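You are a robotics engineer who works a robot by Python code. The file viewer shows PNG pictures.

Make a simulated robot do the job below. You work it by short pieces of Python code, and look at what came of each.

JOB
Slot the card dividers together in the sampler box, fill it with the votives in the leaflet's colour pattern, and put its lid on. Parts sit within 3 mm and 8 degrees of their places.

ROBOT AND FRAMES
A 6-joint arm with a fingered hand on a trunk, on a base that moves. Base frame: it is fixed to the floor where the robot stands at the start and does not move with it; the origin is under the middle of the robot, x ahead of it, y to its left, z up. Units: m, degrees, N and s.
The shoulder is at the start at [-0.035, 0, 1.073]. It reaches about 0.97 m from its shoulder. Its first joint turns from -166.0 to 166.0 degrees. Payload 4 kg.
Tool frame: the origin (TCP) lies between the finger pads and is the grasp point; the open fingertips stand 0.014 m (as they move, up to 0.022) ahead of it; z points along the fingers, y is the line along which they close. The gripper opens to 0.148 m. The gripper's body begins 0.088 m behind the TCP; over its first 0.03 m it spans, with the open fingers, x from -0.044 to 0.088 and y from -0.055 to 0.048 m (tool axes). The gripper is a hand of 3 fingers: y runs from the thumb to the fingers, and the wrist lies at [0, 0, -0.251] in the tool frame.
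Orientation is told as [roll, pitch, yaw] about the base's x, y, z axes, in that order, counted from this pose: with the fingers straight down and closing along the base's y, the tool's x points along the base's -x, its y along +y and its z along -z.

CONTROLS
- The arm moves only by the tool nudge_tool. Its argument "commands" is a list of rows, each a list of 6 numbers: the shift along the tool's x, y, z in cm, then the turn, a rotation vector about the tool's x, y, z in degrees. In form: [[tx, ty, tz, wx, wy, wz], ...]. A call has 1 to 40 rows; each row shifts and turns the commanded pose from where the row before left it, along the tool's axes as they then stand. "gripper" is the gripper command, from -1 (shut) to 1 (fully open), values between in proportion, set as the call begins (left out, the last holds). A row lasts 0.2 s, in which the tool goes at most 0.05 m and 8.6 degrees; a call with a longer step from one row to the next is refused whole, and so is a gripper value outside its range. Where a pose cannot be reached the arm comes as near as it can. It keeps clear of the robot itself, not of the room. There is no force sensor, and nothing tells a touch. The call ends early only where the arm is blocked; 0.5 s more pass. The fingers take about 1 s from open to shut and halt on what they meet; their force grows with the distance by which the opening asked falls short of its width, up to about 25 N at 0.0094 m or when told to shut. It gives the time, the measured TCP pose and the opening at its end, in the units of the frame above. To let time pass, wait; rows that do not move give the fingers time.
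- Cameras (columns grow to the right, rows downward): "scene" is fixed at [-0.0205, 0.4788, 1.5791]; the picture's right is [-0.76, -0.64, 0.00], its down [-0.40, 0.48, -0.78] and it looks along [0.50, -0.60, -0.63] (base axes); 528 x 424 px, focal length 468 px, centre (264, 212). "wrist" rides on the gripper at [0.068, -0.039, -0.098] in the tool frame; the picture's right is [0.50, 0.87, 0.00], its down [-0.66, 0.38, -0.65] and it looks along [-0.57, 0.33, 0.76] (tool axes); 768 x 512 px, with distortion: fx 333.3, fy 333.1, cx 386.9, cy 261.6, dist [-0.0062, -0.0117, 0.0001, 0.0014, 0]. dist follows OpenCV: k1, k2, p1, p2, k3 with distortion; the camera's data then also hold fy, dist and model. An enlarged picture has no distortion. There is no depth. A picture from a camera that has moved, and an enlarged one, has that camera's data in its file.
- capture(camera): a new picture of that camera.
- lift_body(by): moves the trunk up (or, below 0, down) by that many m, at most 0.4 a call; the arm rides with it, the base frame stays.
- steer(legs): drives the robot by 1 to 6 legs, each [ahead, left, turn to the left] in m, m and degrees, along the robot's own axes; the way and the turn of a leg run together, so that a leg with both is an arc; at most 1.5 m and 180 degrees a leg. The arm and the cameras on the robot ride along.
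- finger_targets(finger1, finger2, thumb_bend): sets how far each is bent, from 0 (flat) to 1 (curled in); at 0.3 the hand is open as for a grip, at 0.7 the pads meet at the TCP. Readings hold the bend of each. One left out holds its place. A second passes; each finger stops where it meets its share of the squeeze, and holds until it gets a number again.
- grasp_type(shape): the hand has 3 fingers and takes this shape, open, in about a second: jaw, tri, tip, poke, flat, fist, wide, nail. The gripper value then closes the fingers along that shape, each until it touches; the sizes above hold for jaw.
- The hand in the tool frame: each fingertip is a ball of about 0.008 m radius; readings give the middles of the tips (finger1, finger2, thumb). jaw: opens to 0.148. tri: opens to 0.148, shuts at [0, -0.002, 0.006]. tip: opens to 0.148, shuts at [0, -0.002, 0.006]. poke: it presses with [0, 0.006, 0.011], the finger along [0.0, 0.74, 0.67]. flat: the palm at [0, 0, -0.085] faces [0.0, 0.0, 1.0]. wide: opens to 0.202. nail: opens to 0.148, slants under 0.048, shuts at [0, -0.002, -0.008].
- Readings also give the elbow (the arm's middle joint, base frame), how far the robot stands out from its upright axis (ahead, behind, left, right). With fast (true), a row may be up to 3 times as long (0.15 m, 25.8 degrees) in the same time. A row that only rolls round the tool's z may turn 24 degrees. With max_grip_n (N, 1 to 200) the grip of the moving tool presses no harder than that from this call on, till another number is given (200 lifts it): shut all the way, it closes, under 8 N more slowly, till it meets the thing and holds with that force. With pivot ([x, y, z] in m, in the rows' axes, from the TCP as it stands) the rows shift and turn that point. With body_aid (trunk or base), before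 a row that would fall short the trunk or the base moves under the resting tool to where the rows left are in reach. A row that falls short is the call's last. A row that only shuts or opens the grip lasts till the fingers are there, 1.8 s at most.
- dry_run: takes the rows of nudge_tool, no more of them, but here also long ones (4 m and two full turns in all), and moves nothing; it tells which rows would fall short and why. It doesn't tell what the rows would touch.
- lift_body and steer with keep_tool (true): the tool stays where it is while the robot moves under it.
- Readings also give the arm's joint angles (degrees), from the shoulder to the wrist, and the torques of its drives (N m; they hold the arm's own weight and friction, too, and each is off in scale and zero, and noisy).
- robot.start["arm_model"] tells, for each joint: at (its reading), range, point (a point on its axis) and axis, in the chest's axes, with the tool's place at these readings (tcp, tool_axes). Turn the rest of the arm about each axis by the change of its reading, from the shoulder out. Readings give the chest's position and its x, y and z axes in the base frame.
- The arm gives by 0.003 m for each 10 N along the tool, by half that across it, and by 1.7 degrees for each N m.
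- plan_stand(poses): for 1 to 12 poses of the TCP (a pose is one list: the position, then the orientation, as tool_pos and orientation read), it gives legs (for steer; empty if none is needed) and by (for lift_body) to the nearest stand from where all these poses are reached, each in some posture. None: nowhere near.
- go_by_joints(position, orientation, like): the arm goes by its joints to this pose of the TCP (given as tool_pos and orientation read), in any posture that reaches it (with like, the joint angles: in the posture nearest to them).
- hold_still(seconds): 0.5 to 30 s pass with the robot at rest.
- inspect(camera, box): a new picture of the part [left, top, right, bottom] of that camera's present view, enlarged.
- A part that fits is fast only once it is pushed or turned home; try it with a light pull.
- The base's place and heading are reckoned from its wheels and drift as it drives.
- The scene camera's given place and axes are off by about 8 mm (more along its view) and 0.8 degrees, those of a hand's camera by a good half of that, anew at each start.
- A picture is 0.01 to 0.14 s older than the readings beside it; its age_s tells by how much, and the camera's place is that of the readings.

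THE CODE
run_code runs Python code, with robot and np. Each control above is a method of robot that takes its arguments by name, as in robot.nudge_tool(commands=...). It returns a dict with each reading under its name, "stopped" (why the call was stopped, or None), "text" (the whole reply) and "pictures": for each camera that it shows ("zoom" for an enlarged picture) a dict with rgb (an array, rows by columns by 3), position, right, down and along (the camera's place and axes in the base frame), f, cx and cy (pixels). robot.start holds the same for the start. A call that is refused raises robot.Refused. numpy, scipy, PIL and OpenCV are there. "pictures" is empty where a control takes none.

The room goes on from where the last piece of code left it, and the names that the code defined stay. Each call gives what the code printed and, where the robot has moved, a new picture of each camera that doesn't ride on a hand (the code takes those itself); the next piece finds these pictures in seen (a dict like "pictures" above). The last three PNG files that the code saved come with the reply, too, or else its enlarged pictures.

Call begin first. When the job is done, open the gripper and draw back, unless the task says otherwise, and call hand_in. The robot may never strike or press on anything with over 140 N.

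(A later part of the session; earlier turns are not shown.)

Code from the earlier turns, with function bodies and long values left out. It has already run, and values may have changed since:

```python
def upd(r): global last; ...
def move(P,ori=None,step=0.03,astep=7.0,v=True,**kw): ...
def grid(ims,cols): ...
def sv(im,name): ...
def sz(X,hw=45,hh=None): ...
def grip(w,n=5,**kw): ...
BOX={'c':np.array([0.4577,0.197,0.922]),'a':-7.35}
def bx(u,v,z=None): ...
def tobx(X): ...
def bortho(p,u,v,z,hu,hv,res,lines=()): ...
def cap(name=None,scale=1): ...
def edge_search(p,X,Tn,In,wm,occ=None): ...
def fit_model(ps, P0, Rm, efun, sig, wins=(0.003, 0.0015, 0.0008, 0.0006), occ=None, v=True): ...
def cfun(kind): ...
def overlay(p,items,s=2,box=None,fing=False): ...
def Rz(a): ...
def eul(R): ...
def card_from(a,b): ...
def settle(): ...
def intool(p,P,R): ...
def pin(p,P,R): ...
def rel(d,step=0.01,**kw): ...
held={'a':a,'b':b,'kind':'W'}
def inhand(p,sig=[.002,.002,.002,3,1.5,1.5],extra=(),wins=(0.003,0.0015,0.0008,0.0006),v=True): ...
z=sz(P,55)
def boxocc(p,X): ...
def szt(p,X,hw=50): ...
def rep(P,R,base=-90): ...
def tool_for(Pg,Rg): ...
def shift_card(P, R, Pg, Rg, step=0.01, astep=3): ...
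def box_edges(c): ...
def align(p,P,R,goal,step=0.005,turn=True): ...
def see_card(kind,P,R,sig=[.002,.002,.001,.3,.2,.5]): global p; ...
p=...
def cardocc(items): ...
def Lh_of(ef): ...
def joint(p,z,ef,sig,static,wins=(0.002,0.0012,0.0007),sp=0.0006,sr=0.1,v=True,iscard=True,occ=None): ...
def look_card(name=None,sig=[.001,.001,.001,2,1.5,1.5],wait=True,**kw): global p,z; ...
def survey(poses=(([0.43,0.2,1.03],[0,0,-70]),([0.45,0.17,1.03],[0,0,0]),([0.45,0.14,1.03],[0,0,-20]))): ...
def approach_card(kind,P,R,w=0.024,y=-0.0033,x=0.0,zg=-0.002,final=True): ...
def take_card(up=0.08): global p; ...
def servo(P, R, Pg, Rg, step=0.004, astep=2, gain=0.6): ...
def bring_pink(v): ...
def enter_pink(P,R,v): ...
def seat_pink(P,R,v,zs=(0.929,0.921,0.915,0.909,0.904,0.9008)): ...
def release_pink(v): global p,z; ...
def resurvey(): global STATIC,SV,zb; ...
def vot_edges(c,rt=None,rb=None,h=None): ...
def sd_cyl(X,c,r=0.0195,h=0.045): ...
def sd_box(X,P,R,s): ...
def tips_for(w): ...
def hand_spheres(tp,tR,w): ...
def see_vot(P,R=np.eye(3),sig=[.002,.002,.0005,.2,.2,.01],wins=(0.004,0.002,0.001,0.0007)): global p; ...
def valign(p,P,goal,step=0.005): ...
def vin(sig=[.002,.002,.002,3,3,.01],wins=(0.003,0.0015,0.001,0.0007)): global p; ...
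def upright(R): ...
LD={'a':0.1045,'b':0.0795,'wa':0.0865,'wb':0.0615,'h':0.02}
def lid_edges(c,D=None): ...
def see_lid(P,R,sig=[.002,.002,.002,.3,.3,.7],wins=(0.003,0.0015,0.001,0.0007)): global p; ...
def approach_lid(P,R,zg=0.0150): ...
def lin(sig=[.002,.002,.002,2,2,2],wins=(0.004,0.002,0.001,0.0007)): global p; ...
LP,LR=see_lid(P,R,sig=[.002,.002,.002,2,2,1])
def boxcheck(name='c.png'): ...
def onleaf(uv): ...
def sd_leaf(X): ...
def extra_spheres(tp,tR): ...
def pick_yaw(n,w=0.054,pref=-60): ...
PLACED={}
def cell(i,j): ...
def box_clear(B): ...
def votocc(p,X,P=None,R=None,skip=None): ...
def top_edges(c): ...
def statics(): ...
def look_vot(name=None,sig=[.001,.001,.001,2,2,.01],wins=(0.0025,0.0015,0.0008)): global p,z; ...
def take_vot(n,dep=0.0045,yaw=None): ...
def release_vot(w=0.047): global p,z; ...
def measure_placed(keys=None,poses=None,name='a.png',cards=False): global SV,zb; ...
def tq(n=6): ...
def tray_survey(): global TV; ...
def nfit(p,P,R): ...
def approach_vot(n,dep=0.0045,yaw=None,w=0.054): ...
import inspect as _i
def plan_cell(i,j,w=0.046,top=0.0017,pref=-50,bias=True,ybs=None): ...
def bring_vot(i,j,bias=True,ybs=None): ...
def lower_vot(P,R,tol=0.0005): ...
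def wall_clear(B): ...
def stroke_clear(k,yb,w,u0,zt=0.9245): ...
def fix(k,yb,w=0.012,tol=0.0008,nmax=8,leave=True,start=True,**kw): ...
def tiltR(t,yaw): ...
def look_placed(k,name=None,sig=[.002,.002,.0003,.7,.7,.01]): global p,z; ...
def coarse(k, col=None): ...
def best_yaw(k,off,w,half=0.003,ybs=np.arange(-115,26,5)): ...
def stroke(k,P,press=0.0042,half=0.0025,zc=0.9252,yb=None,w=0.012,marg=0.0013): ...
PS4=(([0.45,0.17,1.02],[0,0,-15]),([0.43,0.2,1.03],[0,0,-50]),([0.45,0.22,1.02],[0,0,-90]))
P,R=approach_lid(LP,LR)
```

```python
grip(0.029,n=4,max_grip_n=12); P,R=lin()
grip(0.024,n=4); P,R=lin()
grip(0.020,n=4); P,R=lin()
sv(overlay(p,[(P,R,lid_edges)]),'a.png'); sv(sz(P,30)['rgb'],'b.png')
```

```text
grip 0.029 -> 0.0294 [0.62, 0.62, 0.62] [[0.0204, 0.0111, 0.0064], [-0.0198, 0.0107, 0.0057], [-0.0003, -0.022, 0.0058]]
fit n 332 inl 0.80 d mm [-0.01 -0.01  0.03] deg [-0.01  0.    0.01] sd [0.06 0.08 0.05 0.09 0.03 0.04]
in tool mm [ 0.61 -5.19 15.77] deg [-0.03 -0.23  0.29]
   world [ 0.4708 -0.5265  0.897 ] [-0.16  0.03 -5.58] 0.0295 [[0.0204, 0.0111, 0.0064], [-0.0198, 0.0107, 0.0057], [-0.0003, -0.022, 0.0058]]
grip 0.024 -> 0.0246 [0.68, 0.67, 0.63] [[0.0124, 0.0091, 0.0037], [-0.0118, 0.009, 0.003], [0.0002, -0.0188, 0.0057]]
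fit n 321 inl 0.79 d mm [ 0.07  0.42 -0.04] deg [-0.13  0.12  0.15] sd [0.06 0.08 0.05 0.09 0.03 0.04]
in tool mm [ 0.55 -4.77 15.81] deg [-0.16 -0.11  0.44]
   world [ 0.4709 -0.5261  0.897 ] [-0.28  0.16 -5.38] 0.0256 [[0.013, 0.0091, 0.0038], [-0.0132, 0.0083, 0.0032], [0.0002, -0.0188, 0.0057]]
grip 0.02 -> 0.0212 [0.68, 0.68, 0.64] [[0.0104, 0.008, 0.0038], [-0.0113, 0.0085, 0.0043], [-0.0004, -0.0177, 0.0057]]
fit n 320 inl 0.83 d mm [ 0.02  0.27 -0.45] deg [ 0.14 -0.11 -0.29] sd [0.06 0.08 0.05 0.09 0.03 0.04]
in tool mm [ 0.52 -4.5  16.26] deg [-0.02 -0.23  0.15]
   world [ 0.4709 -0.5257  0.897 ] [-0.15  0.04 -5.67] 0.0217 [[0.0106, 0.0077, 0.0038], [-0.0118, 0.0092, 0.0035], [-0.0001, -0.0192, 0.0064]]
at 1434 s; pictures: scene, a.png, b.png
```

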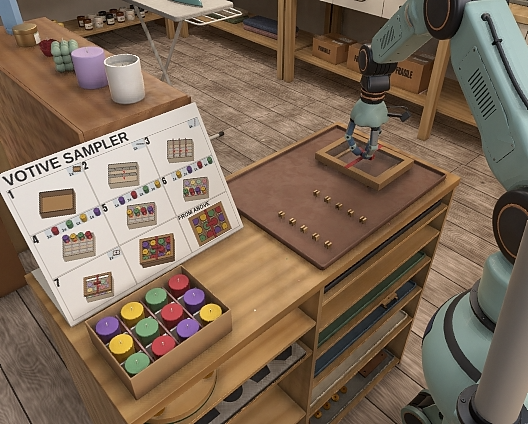

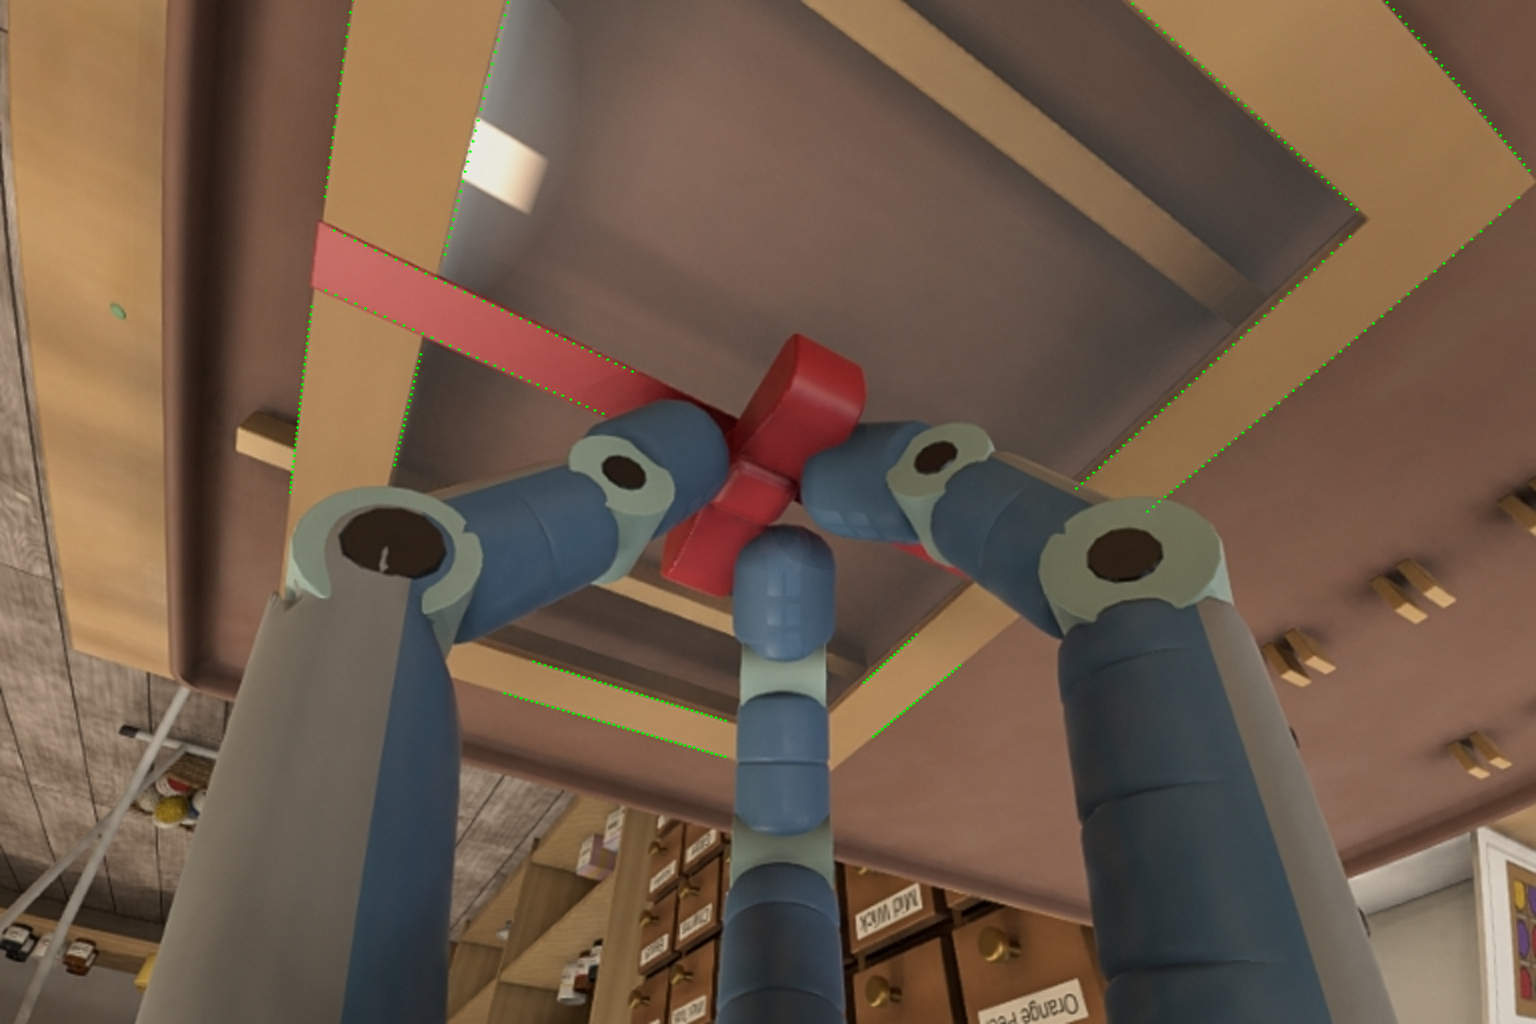

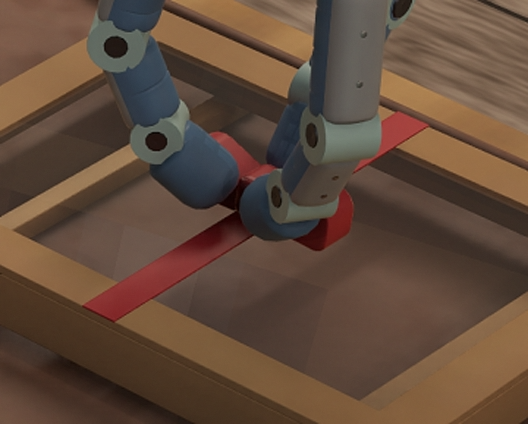

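```python
rel([0,0,0.005],step=0.001); P,R=lin()
robot.hold_still(seconds=2); P,R=lin()
```

```text
fit n 323 inl 0.79 d mm [ 0.04 -0.55 -0.72] deg [-2.24  0.   -0.43] sd [0.06 0.08 0.05 0.09 0.03 0.04]
in tool mm [ 0.48 -5.04 16.98] deg [-2.26 -0.23 -0.28]
   world [ 0.4709 -0.5256  0.9008] [-2.4   0.05 -6.22] 0.0216 [[0.0106, 0.0077, 0.0038], [-0.0118, 0.0073, 0.004], [-0.0001, -0.0192, 0.0064]]
fit n 323 inl 0.80 d mm [-0.04  0.33 -0.7 ] deg [ 0.5  -0.01  0.03] sd [0.06 0.08 0.05 0.09 0.03 0.04]
in tool mm [ 0.52 -4.75 17.69] deg [-1.76 -0.24 -0.25]
   world [ 0.4709 -0.5253  0.9001] [-1.89  0.05 -6.18] 0.021 [[0.0121, 0.0087, 0.0046], [-0.0126, 0.0089, 0.0046], [-0.0001, -0.0192, 0.0064]]
at 1438 s; pictures: scene
```

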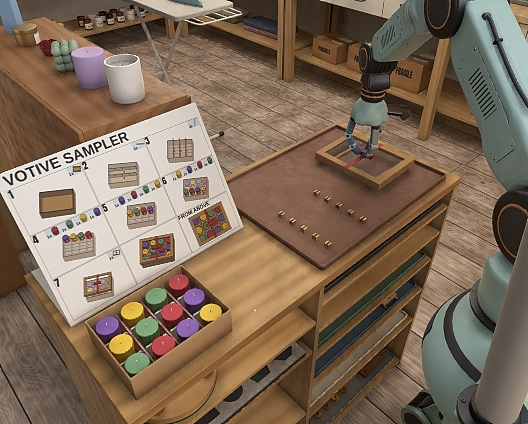

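```python
rel([0,0,-0.0035],step=0.001); P,R=lin()
grip(0.04,n=4); P,R=see_lid(P,Rz(eul(R)[2]),sig=[.002,.002,.002,.5,.5,.7])
align(p,P,R,[0,-0.0050,0.0148],step=0.002); P,R=see_lid(P,R); held['a'],held['b']=intool(p,P,R)
grip(0.029,n=4,max_grip_n=14)
r=upd(robot.finger_targets(finger1=0.64,finger2=0.64,thumb_bend=0.70)); print(r['bend'],r['fingertips'],r['gripper_width']); P,R=lin()
sv(overlay(p,[(P,R,lid_edges)]),'a.png'); sv(sz(P,30)['rgb'],'b.png')
```

```text
fit n 326 inl 0.82 d mm [-0.17  0.37  0.46] deg [1.67 0.03 0.26] sd [0.06 0.08 0.05 0.09 0.03 0.04]
in tool mm [ 0.69 -4.36 17.25] deg [-0.09 -0.2   0.02]
   world [ 0.4699 -0.5258  0.8979] [-0.34  0.11 -5.87] 0.02 [[0.0141, 0.0089, 0.0049], [-0.0136, 0.0093, 0.0047], [-0.0001, -0.0192, 0.0064]]
grip 0.04 -> 0.0391 [0.59, 0.59, 0.59] [[0.0235, 0.0146, 0.0062], [-0.0229, 0.0138, 0.006], [0.0002, -0.0279, 0.006]]
fit n 337 inl 0.82 d mm [ 0.05 -0.03 -0.05] deg [-0.19  0.08  0.01] sd [0.06 0.08 0.05 0.08 0.03 0.04]
in tool mm [ 0.73 -4.53 16.91] deg [ 0.   -0.22  0.03]
fit n 343 inl 0.84 d mm [ 0.73  0.15 -0.73] deg [ 0.05 -0.03 -0.07] sd [0.06 0.07 0.05 0.08 0.03 0.04]
in tool mm [-0.72 -4.51 14.96] deg [ 0.02 -0.23  0.01]
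grip 0.029 -> 0.0292 [0.62, 0.62, 0.62] [[0.0191, 0.0112, 0.0052], [-0.0185, 0.011, 0.0059], [-0.0001, -0.0233, 0.0059]]
[0.63, 0.63, 0.7] [[0.0166, 0.0115, 0.0059], [-0.0168, 0.0124, 0.0064], [0.0004, -0.0136, 0.01]] 0.0162
fit n 341 inl 0.79 d mm [-0.01  3.85 -0.8 ] deg [-2.14  0.57 -0.23] sd [0.06 0.07 0.05 0.09 0.03 0.04]
in tool mm [-0.71 -0.66 15.76] deg [-2.12  0.33 -0.22]
   world [ 0.4711 -0.5219  0.8961] [-2.29  0.62 -6.17] 0.0161 [[0.0166, 0.0115, 0.0059], [-0.0171, 0.0118, 0.006], [-0.0009, -0.0137, 0.0078]]
at 1446 s; pictures: scene, a.png, b.png
```

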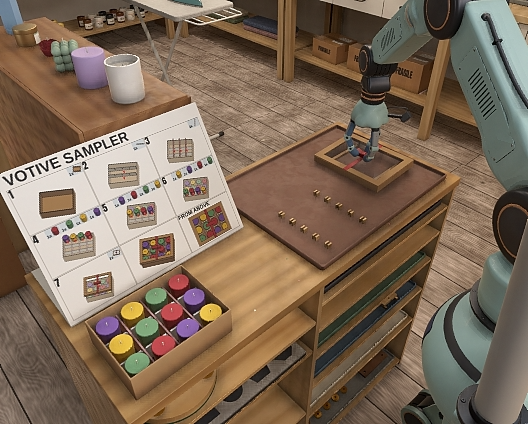

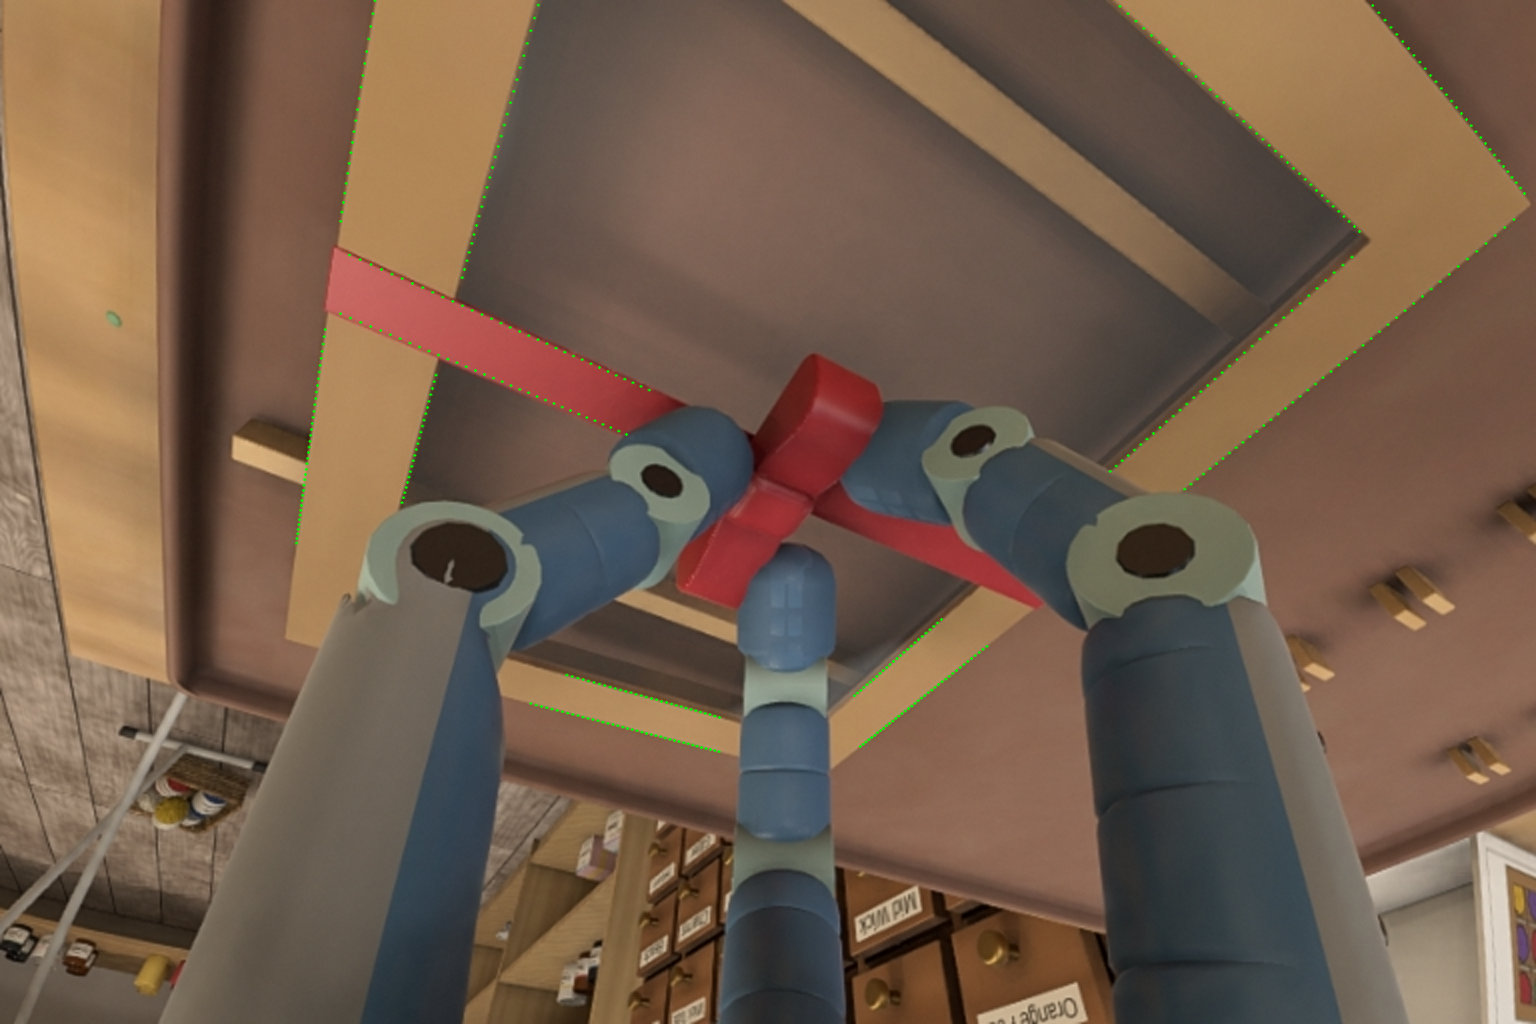

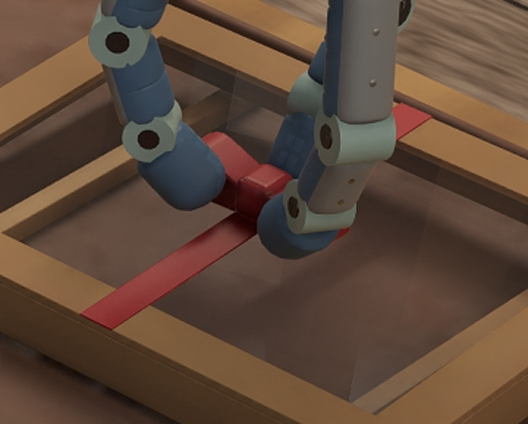

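```python
rel([0,0,0.010],step=0.002); P,R=lin()
upd(robot.hold_still(seconds=3)); P,R=lin()
upd(robot.hold_still(seconds=3)); P,R=lin()
sv(overlay(p,[(P,R,lid_edges)]),'a.png'); sv(overlay(sz(P,60),[(P,R,lid_edges)]),'b.png')
```

```text
fit n 331 inl 0.76 d mm [-0.   -0.67  0.01] deg [-2.14 -0.64 -0.09] sd [0.06 0.07 0.06 0.09 0.03 0.04]
in tool mm [-0.71 -1.33 15.72] deg [-4.26 -0.31 -0.28]
   world [ 0.4724 -0.5211  0.9059] [-4.42 -0.02 -6.12] 0.0156 [[0.0167, 0.0119, 0.0072], [-0.0166, 0.0114, 0.0062], [0.0001, -0.0136, 0.0069]]
fit n 330 inl 0.75 d mm [0. 0. 0.] deg [ 0. -0.  0.] sd [0.06 0.07 0.06 0.09 0.03 0.04]
in tool mm [-0.71 -1.33 15.71] deg [-4.26 -0.31 -0.28]
   world [ 0.4724 -0.5211  0.9058] [-4.42 -0.02 -6.12] 0.0156 [[0.0167, 0.0119, 0.0072], [-0.0166, 0.0114, 0.0062], [0.0001, -0.0136, 0.0069]]
fit n 331 inl 0.76 d mm [-0.  0.  0.] deg [-0. -0. -0.] sd [0.06 0.07 0.06 0.09 0.03 0.04]
in tool mm [-0.7  -1.33 15.71] deg [-4.27 -0.31 -0.28]
   world [ 0.4724 -0.5211  0.9059] [-4.42 -0.02 -6.13] 0.0156 [[0.0167, 0.0119, 0.0072], [-0.0166, 0.0114, 0.0062], [0.0001, -0.0136, 0.0069]]
at 1455 s; pictures: scene, a.png, b.png
```

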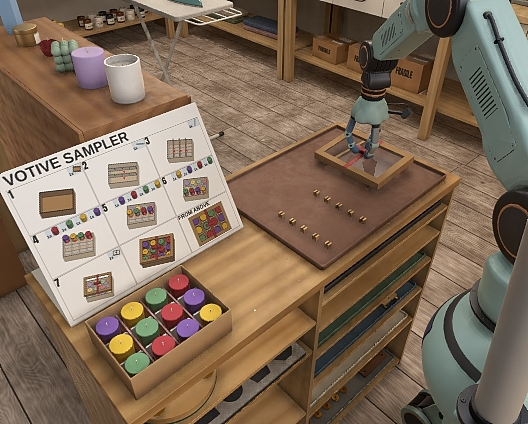

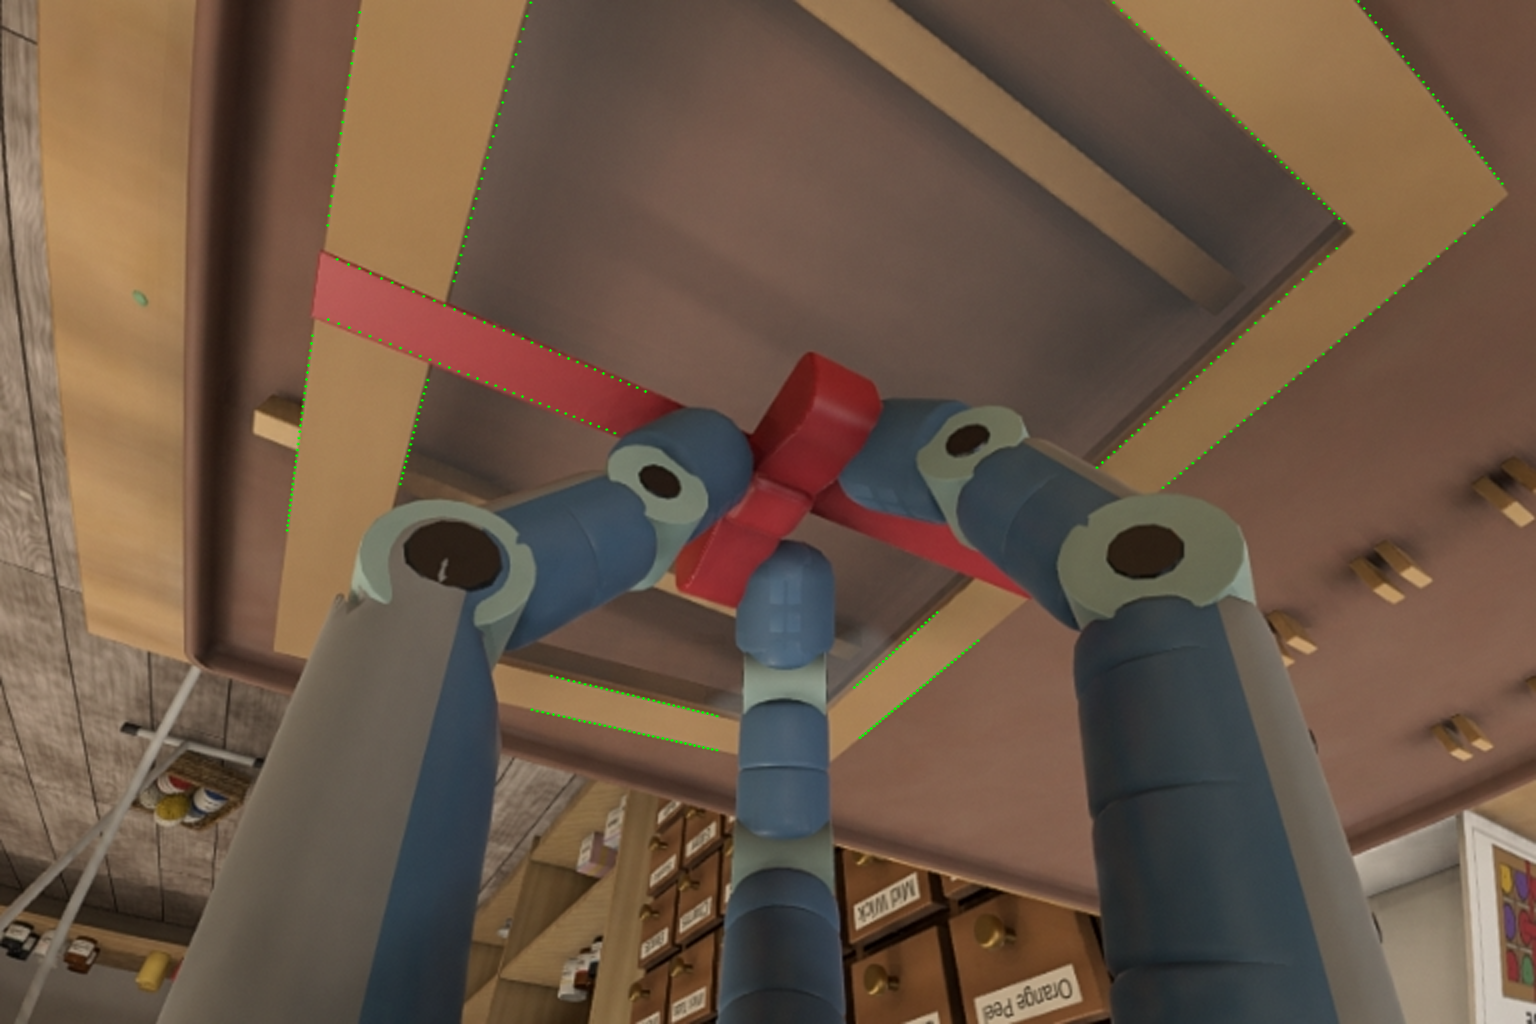

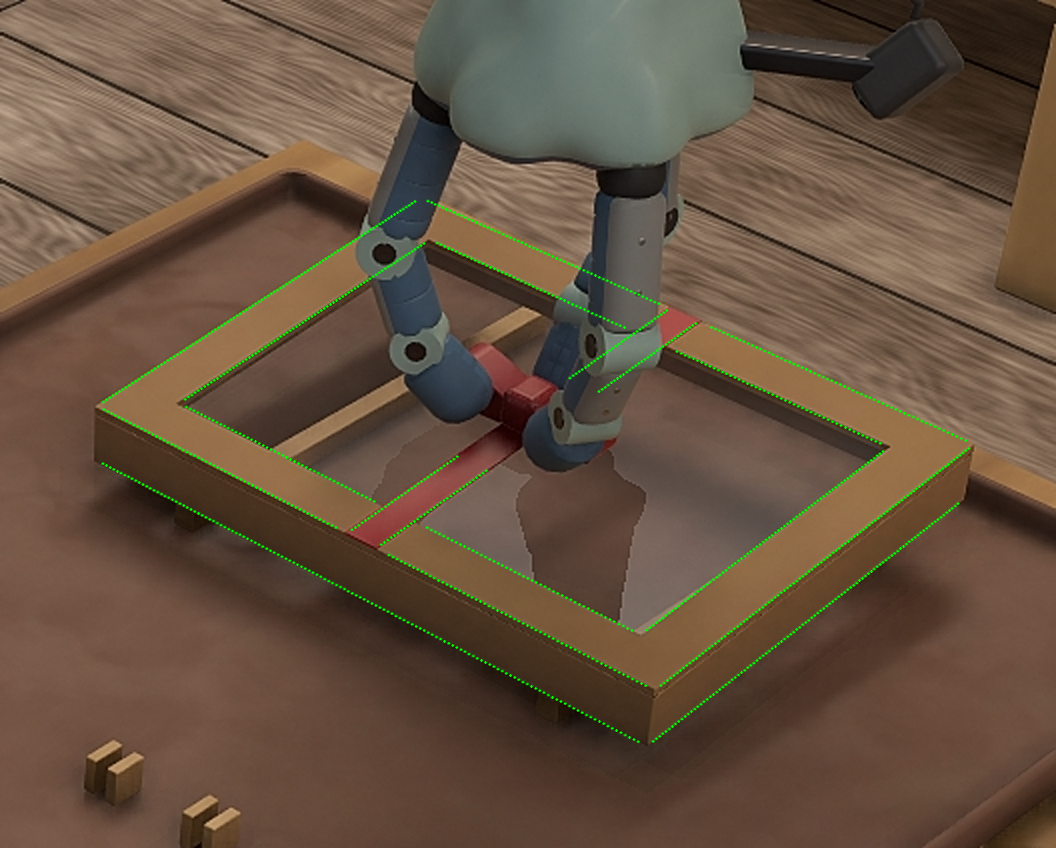

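```python
shift_card(P,R,P+[0,0,0.02],Rz(eul(R)[2]),step=0.004,astep=1); P,R=lin()
shift_card(P,R,np.array([0.46,-0.47,0.985]),Rz(eul(R)[2]),step=0.012,astep=1); P,R=lin()
shift_card(P,R,np.array([0.44,-0.33,0.985]),Rz(BOX['a']-90),step=0.012,astep=5); P,R=lin()
shift_card(P,R,np.array([0.44,-0.06,0.985]),Rz(BOX['a']-90),step=0.015,astep=5); P,R=lin()
sv(overlay(p,[(P,R,lid_edges)]),'a.png'); sv(overlay(sz(P,80),[(P,R,lid_edges)]),'b.png')
```

```text
fit n 329 inl 0.74 d mm [0.   0.09 0.08] deg [-0.11  0.07  0.05] sd [0.06 0.07 0.06 0.09 0.03 0.04]
in tool mm [-0.7  -1.23 15.64] deg [-4.37 -0.24 -0.23]
   world [ 0.4709 -0.5216  0.9273] [ 0.18  0.09 -6.1 ] 0.0156 [[0.0167, 0.0119, 0.0072], [-0.0166, 0.0114, 0.0062], [0.0001, -0.0136, 0.0069]]
fit n 328 inl 0.74 d mm [0.02 0.05 0.03] deg [ 0.06 -0.05 -0.01] sd [0.06 0.07 0.06 0.09 0.03 0.04]
in tool mm [-0.73 -1.18 15.62] deg [-4.32 -0.29 -0.24]
   world [ 0.4604 -0.4693  0.9859] [ 0.22  0.05 -6.09] 0.0156 [[0.0167, 0.0119, 0.0072], [-0.0166, 0.0114, 0.0062], [0.0001, -0.0136, 0.0069]]
fit n 306 inl 0.89 d mm [-0.09 -0.25 -0.2 ] deg [ 0.8  -0.1  -0.13] sd [0.06 0.08 0.06 0.09 0.03 0.04]
in tool mm [-0.63 -1.44 15.8 ] deg [-3.51 -0.4  -0.36]
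   world [ 0.4365 -0.3375  0.9848] [  0.42  -0.46 -96.62] 0.0155 [[0.0161, 0.0123, 0.007], [-0.0166, 0.0114, 0.0062], [0.0001, -0.0136, 0.0069]]
fit n 294 inl 0.82 d mm [-0.04 -0.01  0.16] deg [-0.05 -0.05 -0.19] sd [0.06 0.06 0.06 0.08 0.03 0.04]
in tool mm [-0.59 -1.45 15.64] deg [-3.56 -0.46 -0.55]
   world [ 0.4419 -0.0613  0.9837] [ -0.05  -0.33 -96.79] 0.0156 [[0.0161, 0.0123, 0.007], [-0.0166, 0.0114, 0.0062], [0.0001, -0.0136, 0.0069]]
at 1468 s; pictures: scene, a.png, b.png
```

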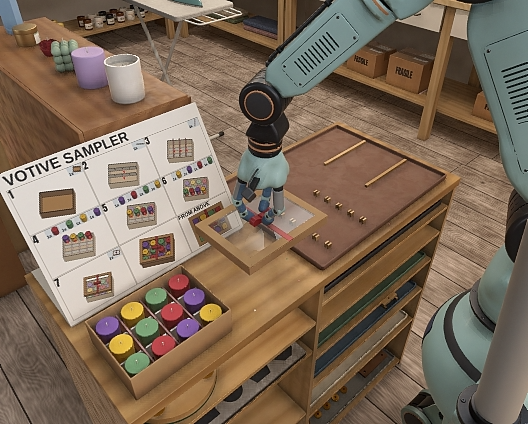

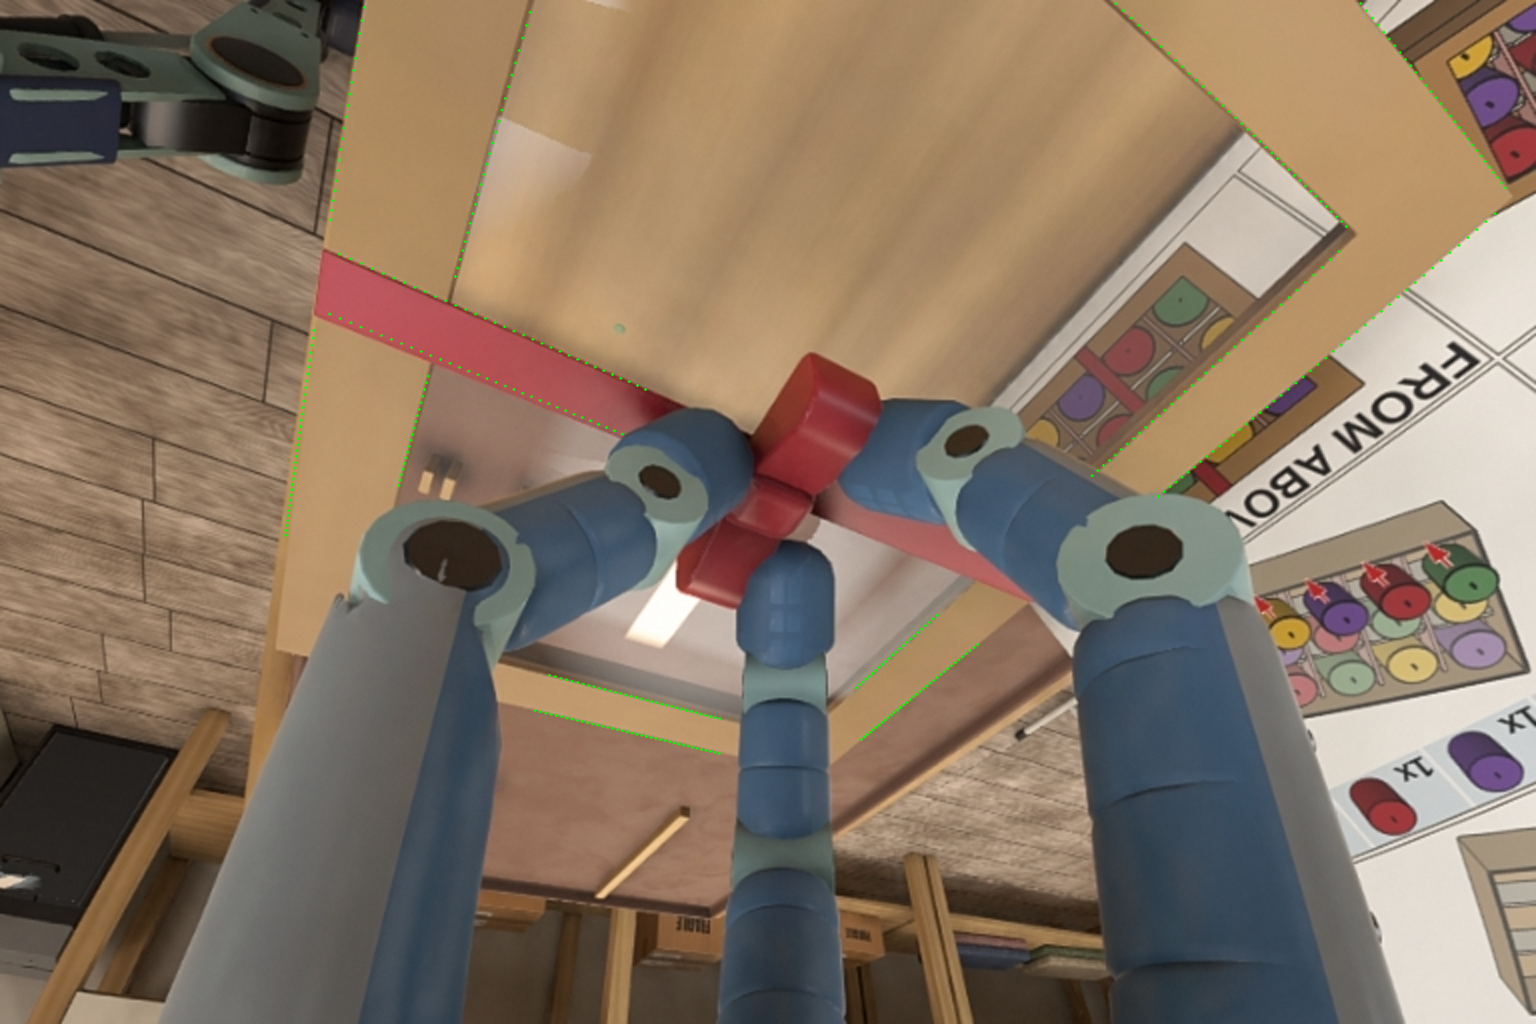

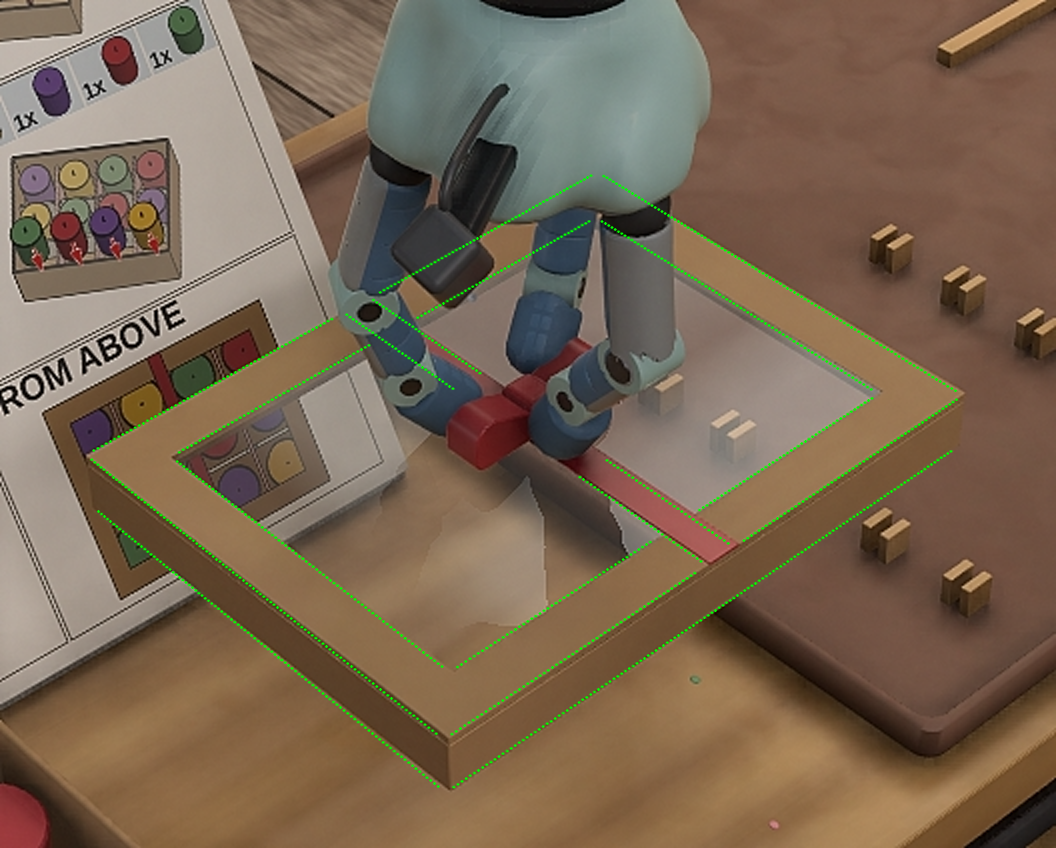

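```python
boxcheck()
RG=Rz(BOX['a']-90)
shift_card(P,R,bx(0,0,0.98),RG,step=0.015,astep=3); P,R=lin()
shift_card(P,R,bx(0,0,0.953),RG,step=0.006,astep=1); P,R=lin()
def look_lid(name=None,sig=[.001,.001,.001,.5,.5,.5],wins=(0.002,0.0012,0.0007)):
    global p,z
    settle(); q=cap(); z=szt(q,q['tp']+q['tR']@held['a'],105)
    p,P,R=joint(q,z,lid_edges,sig,[],wins=wins,iscard=False,v=True)
    e=eul(RG.T@R); print('  lid off mm',(tobx(P)*1000).round(2),'top z %.4f'%P[2],'roll,pitch,yaw',e.round(2))
    if name: sv(overlay(p,[(P,R,lid_edges)]),'a.png'); sv(overlay(z,[(P,R,lid_edges)]),'b.png')
    return P,R
P,R=look_lid(1)
```

```text
fit n 321 inl 0.83 d mm [0.64 0.1  0.05] deg [0.14 0.34 0.44] sd [0.07 0.07 0.06 0.09 0.04 0.04]
in tool mm [-1.23 -1.35 15.59] deg [-3.42 -0.09 -0.13]
   world [0.4585 0.1964 0.9795] [  0.04   0.64 -96.46] 0.0155 [[0.0161, 0.0123, 0.007], [-0.0166, 0.0114, 0.0062], [0.0001, -0.0136, 0.0069]]
fit n 330 inl 0.85 d mm [ 0.06 -0.05 -0.  ] deg [0.06 0.02 0.03] sd [0.06 0.07 0.05 0.08 0.03 0.04]
in tool mm [-1.29 -1.39 15.59] deg [-3.36 -0.07 -0.09]
   world [0.4574 0.1981 0.9528] [  0.14  -0.1  -96.93] 0.0155 [[0.0161, 0.0123, 0.007], [-0.0166, 0.0114, 0.0062], [0.0001, -0.0136, 0.0069]]
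joint [(331, 0.63), (729, 0.27)] nf 57 tool d [ 0.98 -0.5   1.58] [0.02 0.35 0.04] | in tool [-1.11 -1.58 15.8 ] [-2.98 -0.28 -0.18]
  lid off mm [-0.29  0.49] top z 0.9543 roll,pitch,yaw [ 0.18 -0.34 -0.17]
at 1475 s; pictures: scene, c.png, a.png, b.png
```

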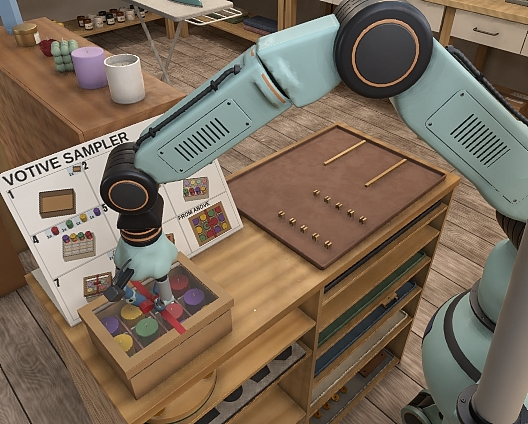

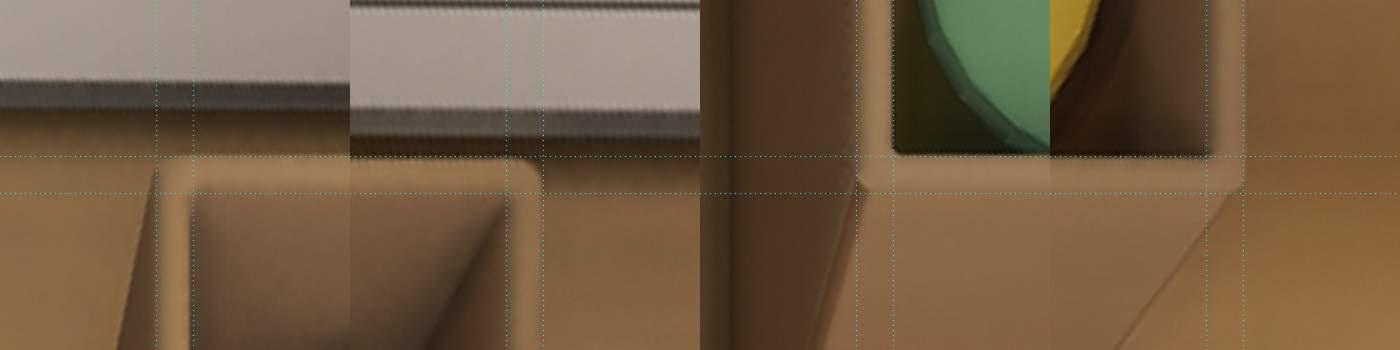

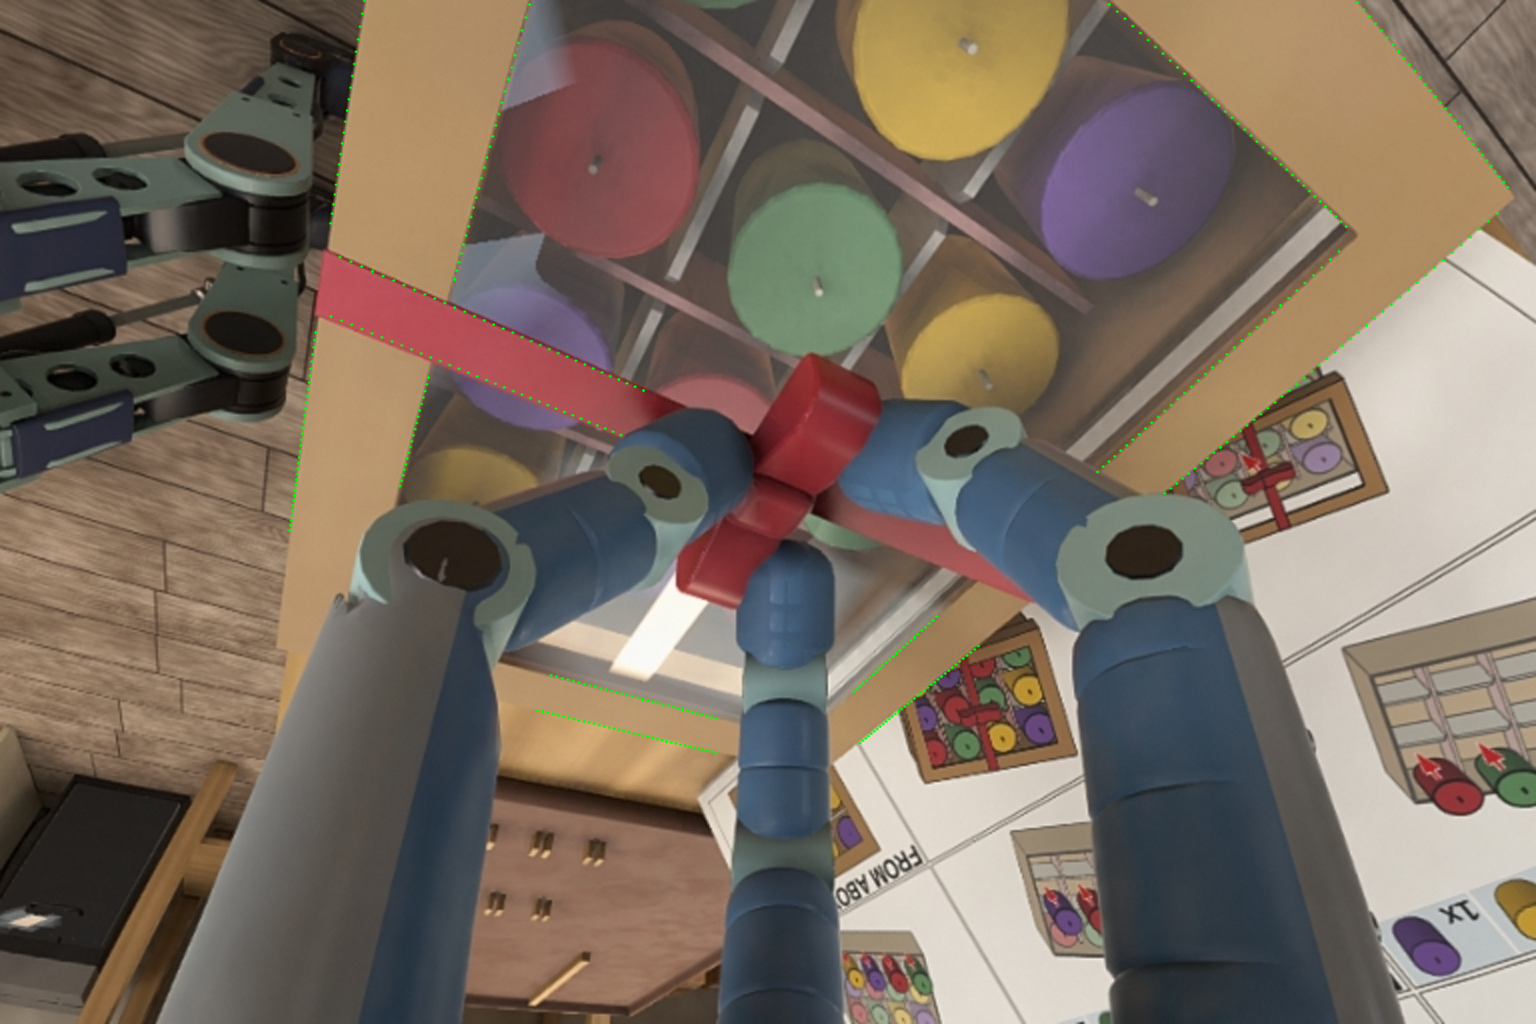

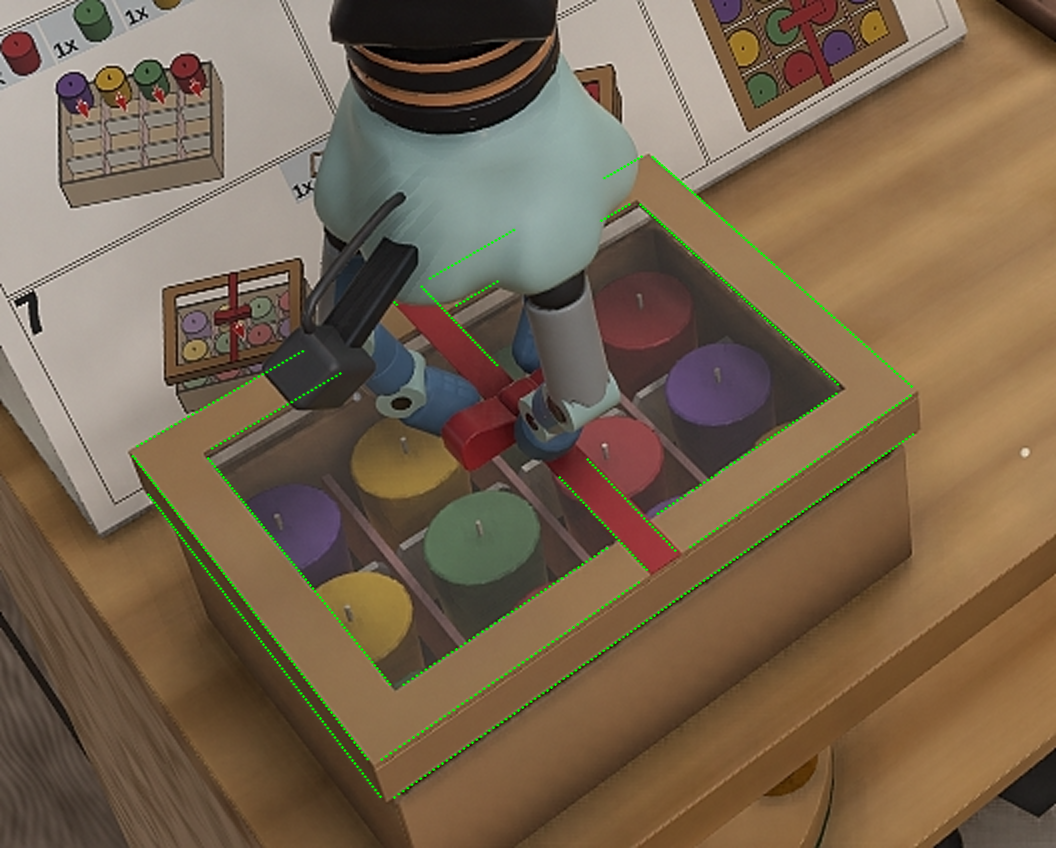

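```python
LC=[(0.072,0.097),(0.072,-0.097),(-0.072,0.097),(-0.072,-0.097)]
def lidcheck(zt,name='c.png',hw=0.02):
    Zc=[sz(bx(*c,zt-0.005),26) for c in LC]
    sv(grid([bortho(z_,*c,zt,hw,hw,0.00006,[(k,s*v) for k,vs in (('u',(0.062,0.08)),('v',(0.087,0.105))) for v in vs for s in(-1,1)]) for z_,c in zip(Zc,LC)],2),name); return Zc
Zc=lidcheck(0.9535)
```

```text
at 1475 s; pictures: c.png
```

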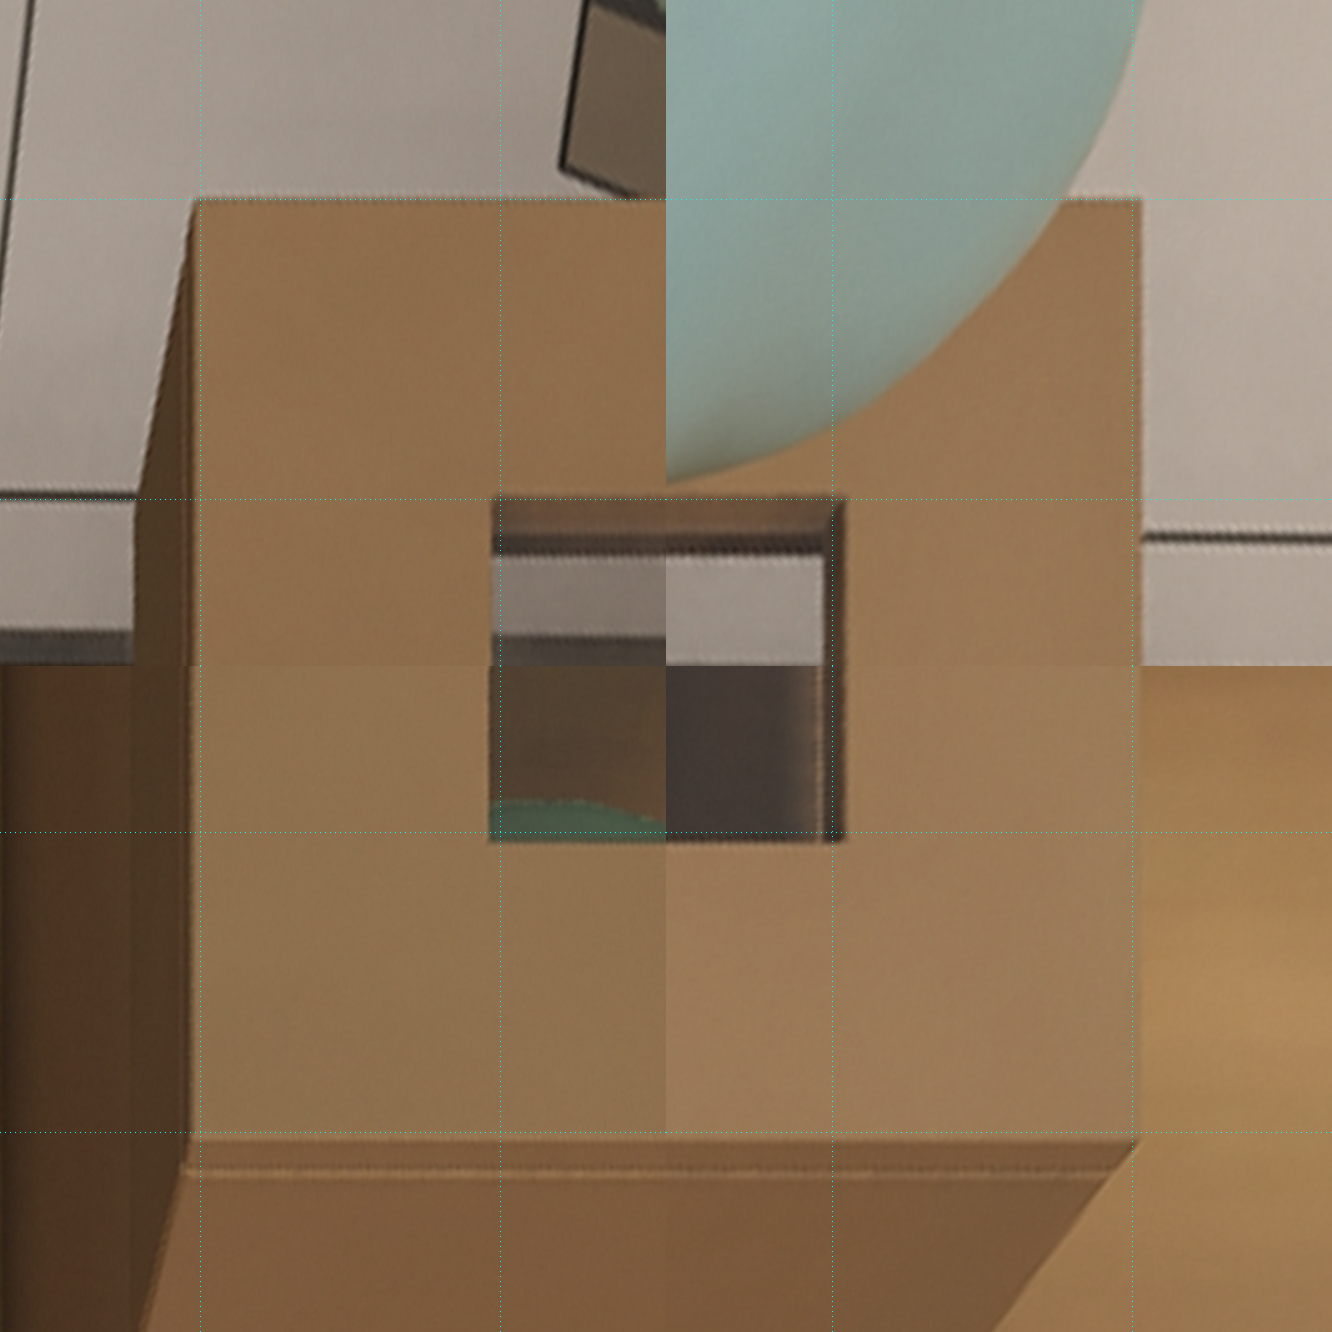

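```python
LD.update(a=0.1055,b=0.0805,wa=0.0875,wb=0.0625,h=0.021)
def lidocc(p_,X,P,R):
    o=R.T@(np.array(p_['position'])-P); Y=(X-P)@R; below=(Y[:,2]<-0.025)
    ok=np.ones(len(X),bool)
    for zz in (0,-0.003):
        s=(zz-Y[:,2])/(o[2]-Y[:,2]); W=Y+(o-Y)*s[:,None]
        ok&=(abs(W[:,0])<0.085)&(abs(W[:,1])<0.060)&(abs(W[:,0])>0.008)&~((abs(W[:,0]+0.008)<0.042)&(abs(W[:,1]-0.003)<0.014))
    return ~below|(ok&votocc(p_,X)&boxocc(p_,X))
def look_lid(name=None,sig=[.001,.001,.001,.5,.5,.5],wins=(0.002,0.0012,0.0007)):
    global p,z
    settle(); q=cap(); z=szt(q,q['tp']+q['tR']@held['a'],105)
    p,P,R=joint(q,z,lid_edges,sig,statics(),wins=wins,iscard=False,occ=lidocc,v=True)
    e=eul(RG.T@R); print('  lid off mm',(tobx(P)*1000).round(2),'top z %.4f'%P[2],'roll,pitch,yaw',e.round(2))
    if name: sv(overlay(p,[(P,R,lid_edges)]+statics()),'a.png'); sv(overlay(z,[(P,R,lid_edges)]),'b.png')
    return P,R
P,R=look_lid(); P,R=look_lid(1)
```

```text
joint [(37, 0.78), (98, 0.94), (58, 0.84), (169, 0.93), (14, 0.86), (328, 0.2), (732, 0.32)] nf 52 tool d [ 1.23 -0.84  0.63] [0.02 0.14 0.03] | in tool [-1.52 -1.01 16.16] [-3.51 -0.15 -0.12]
  lid off mm [ 0.65 -0.15] top z 0.9530 roll,pitch,yaw [-0.15 -0.18 -0.11]
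joint [(37, 0.78), (99, 0.93), (58, 0.83), (171, 0.94), (15, 0.93), (329, 0.83), (731, 0.7)] nf 51 tool d [ 1.23 -0.84  0.63] [0.03 0.14 0.03] | in tool [-1.5  -0.98 16.15] [-3.54 -0.15 -0.13]
  lid off mm [ 0.68 -0.14] top z 0.9530 roll,pitch,yaw [-0.19 -0.17 -0.11]
at 1476 s; pictures: scene, a.png, b.png
```

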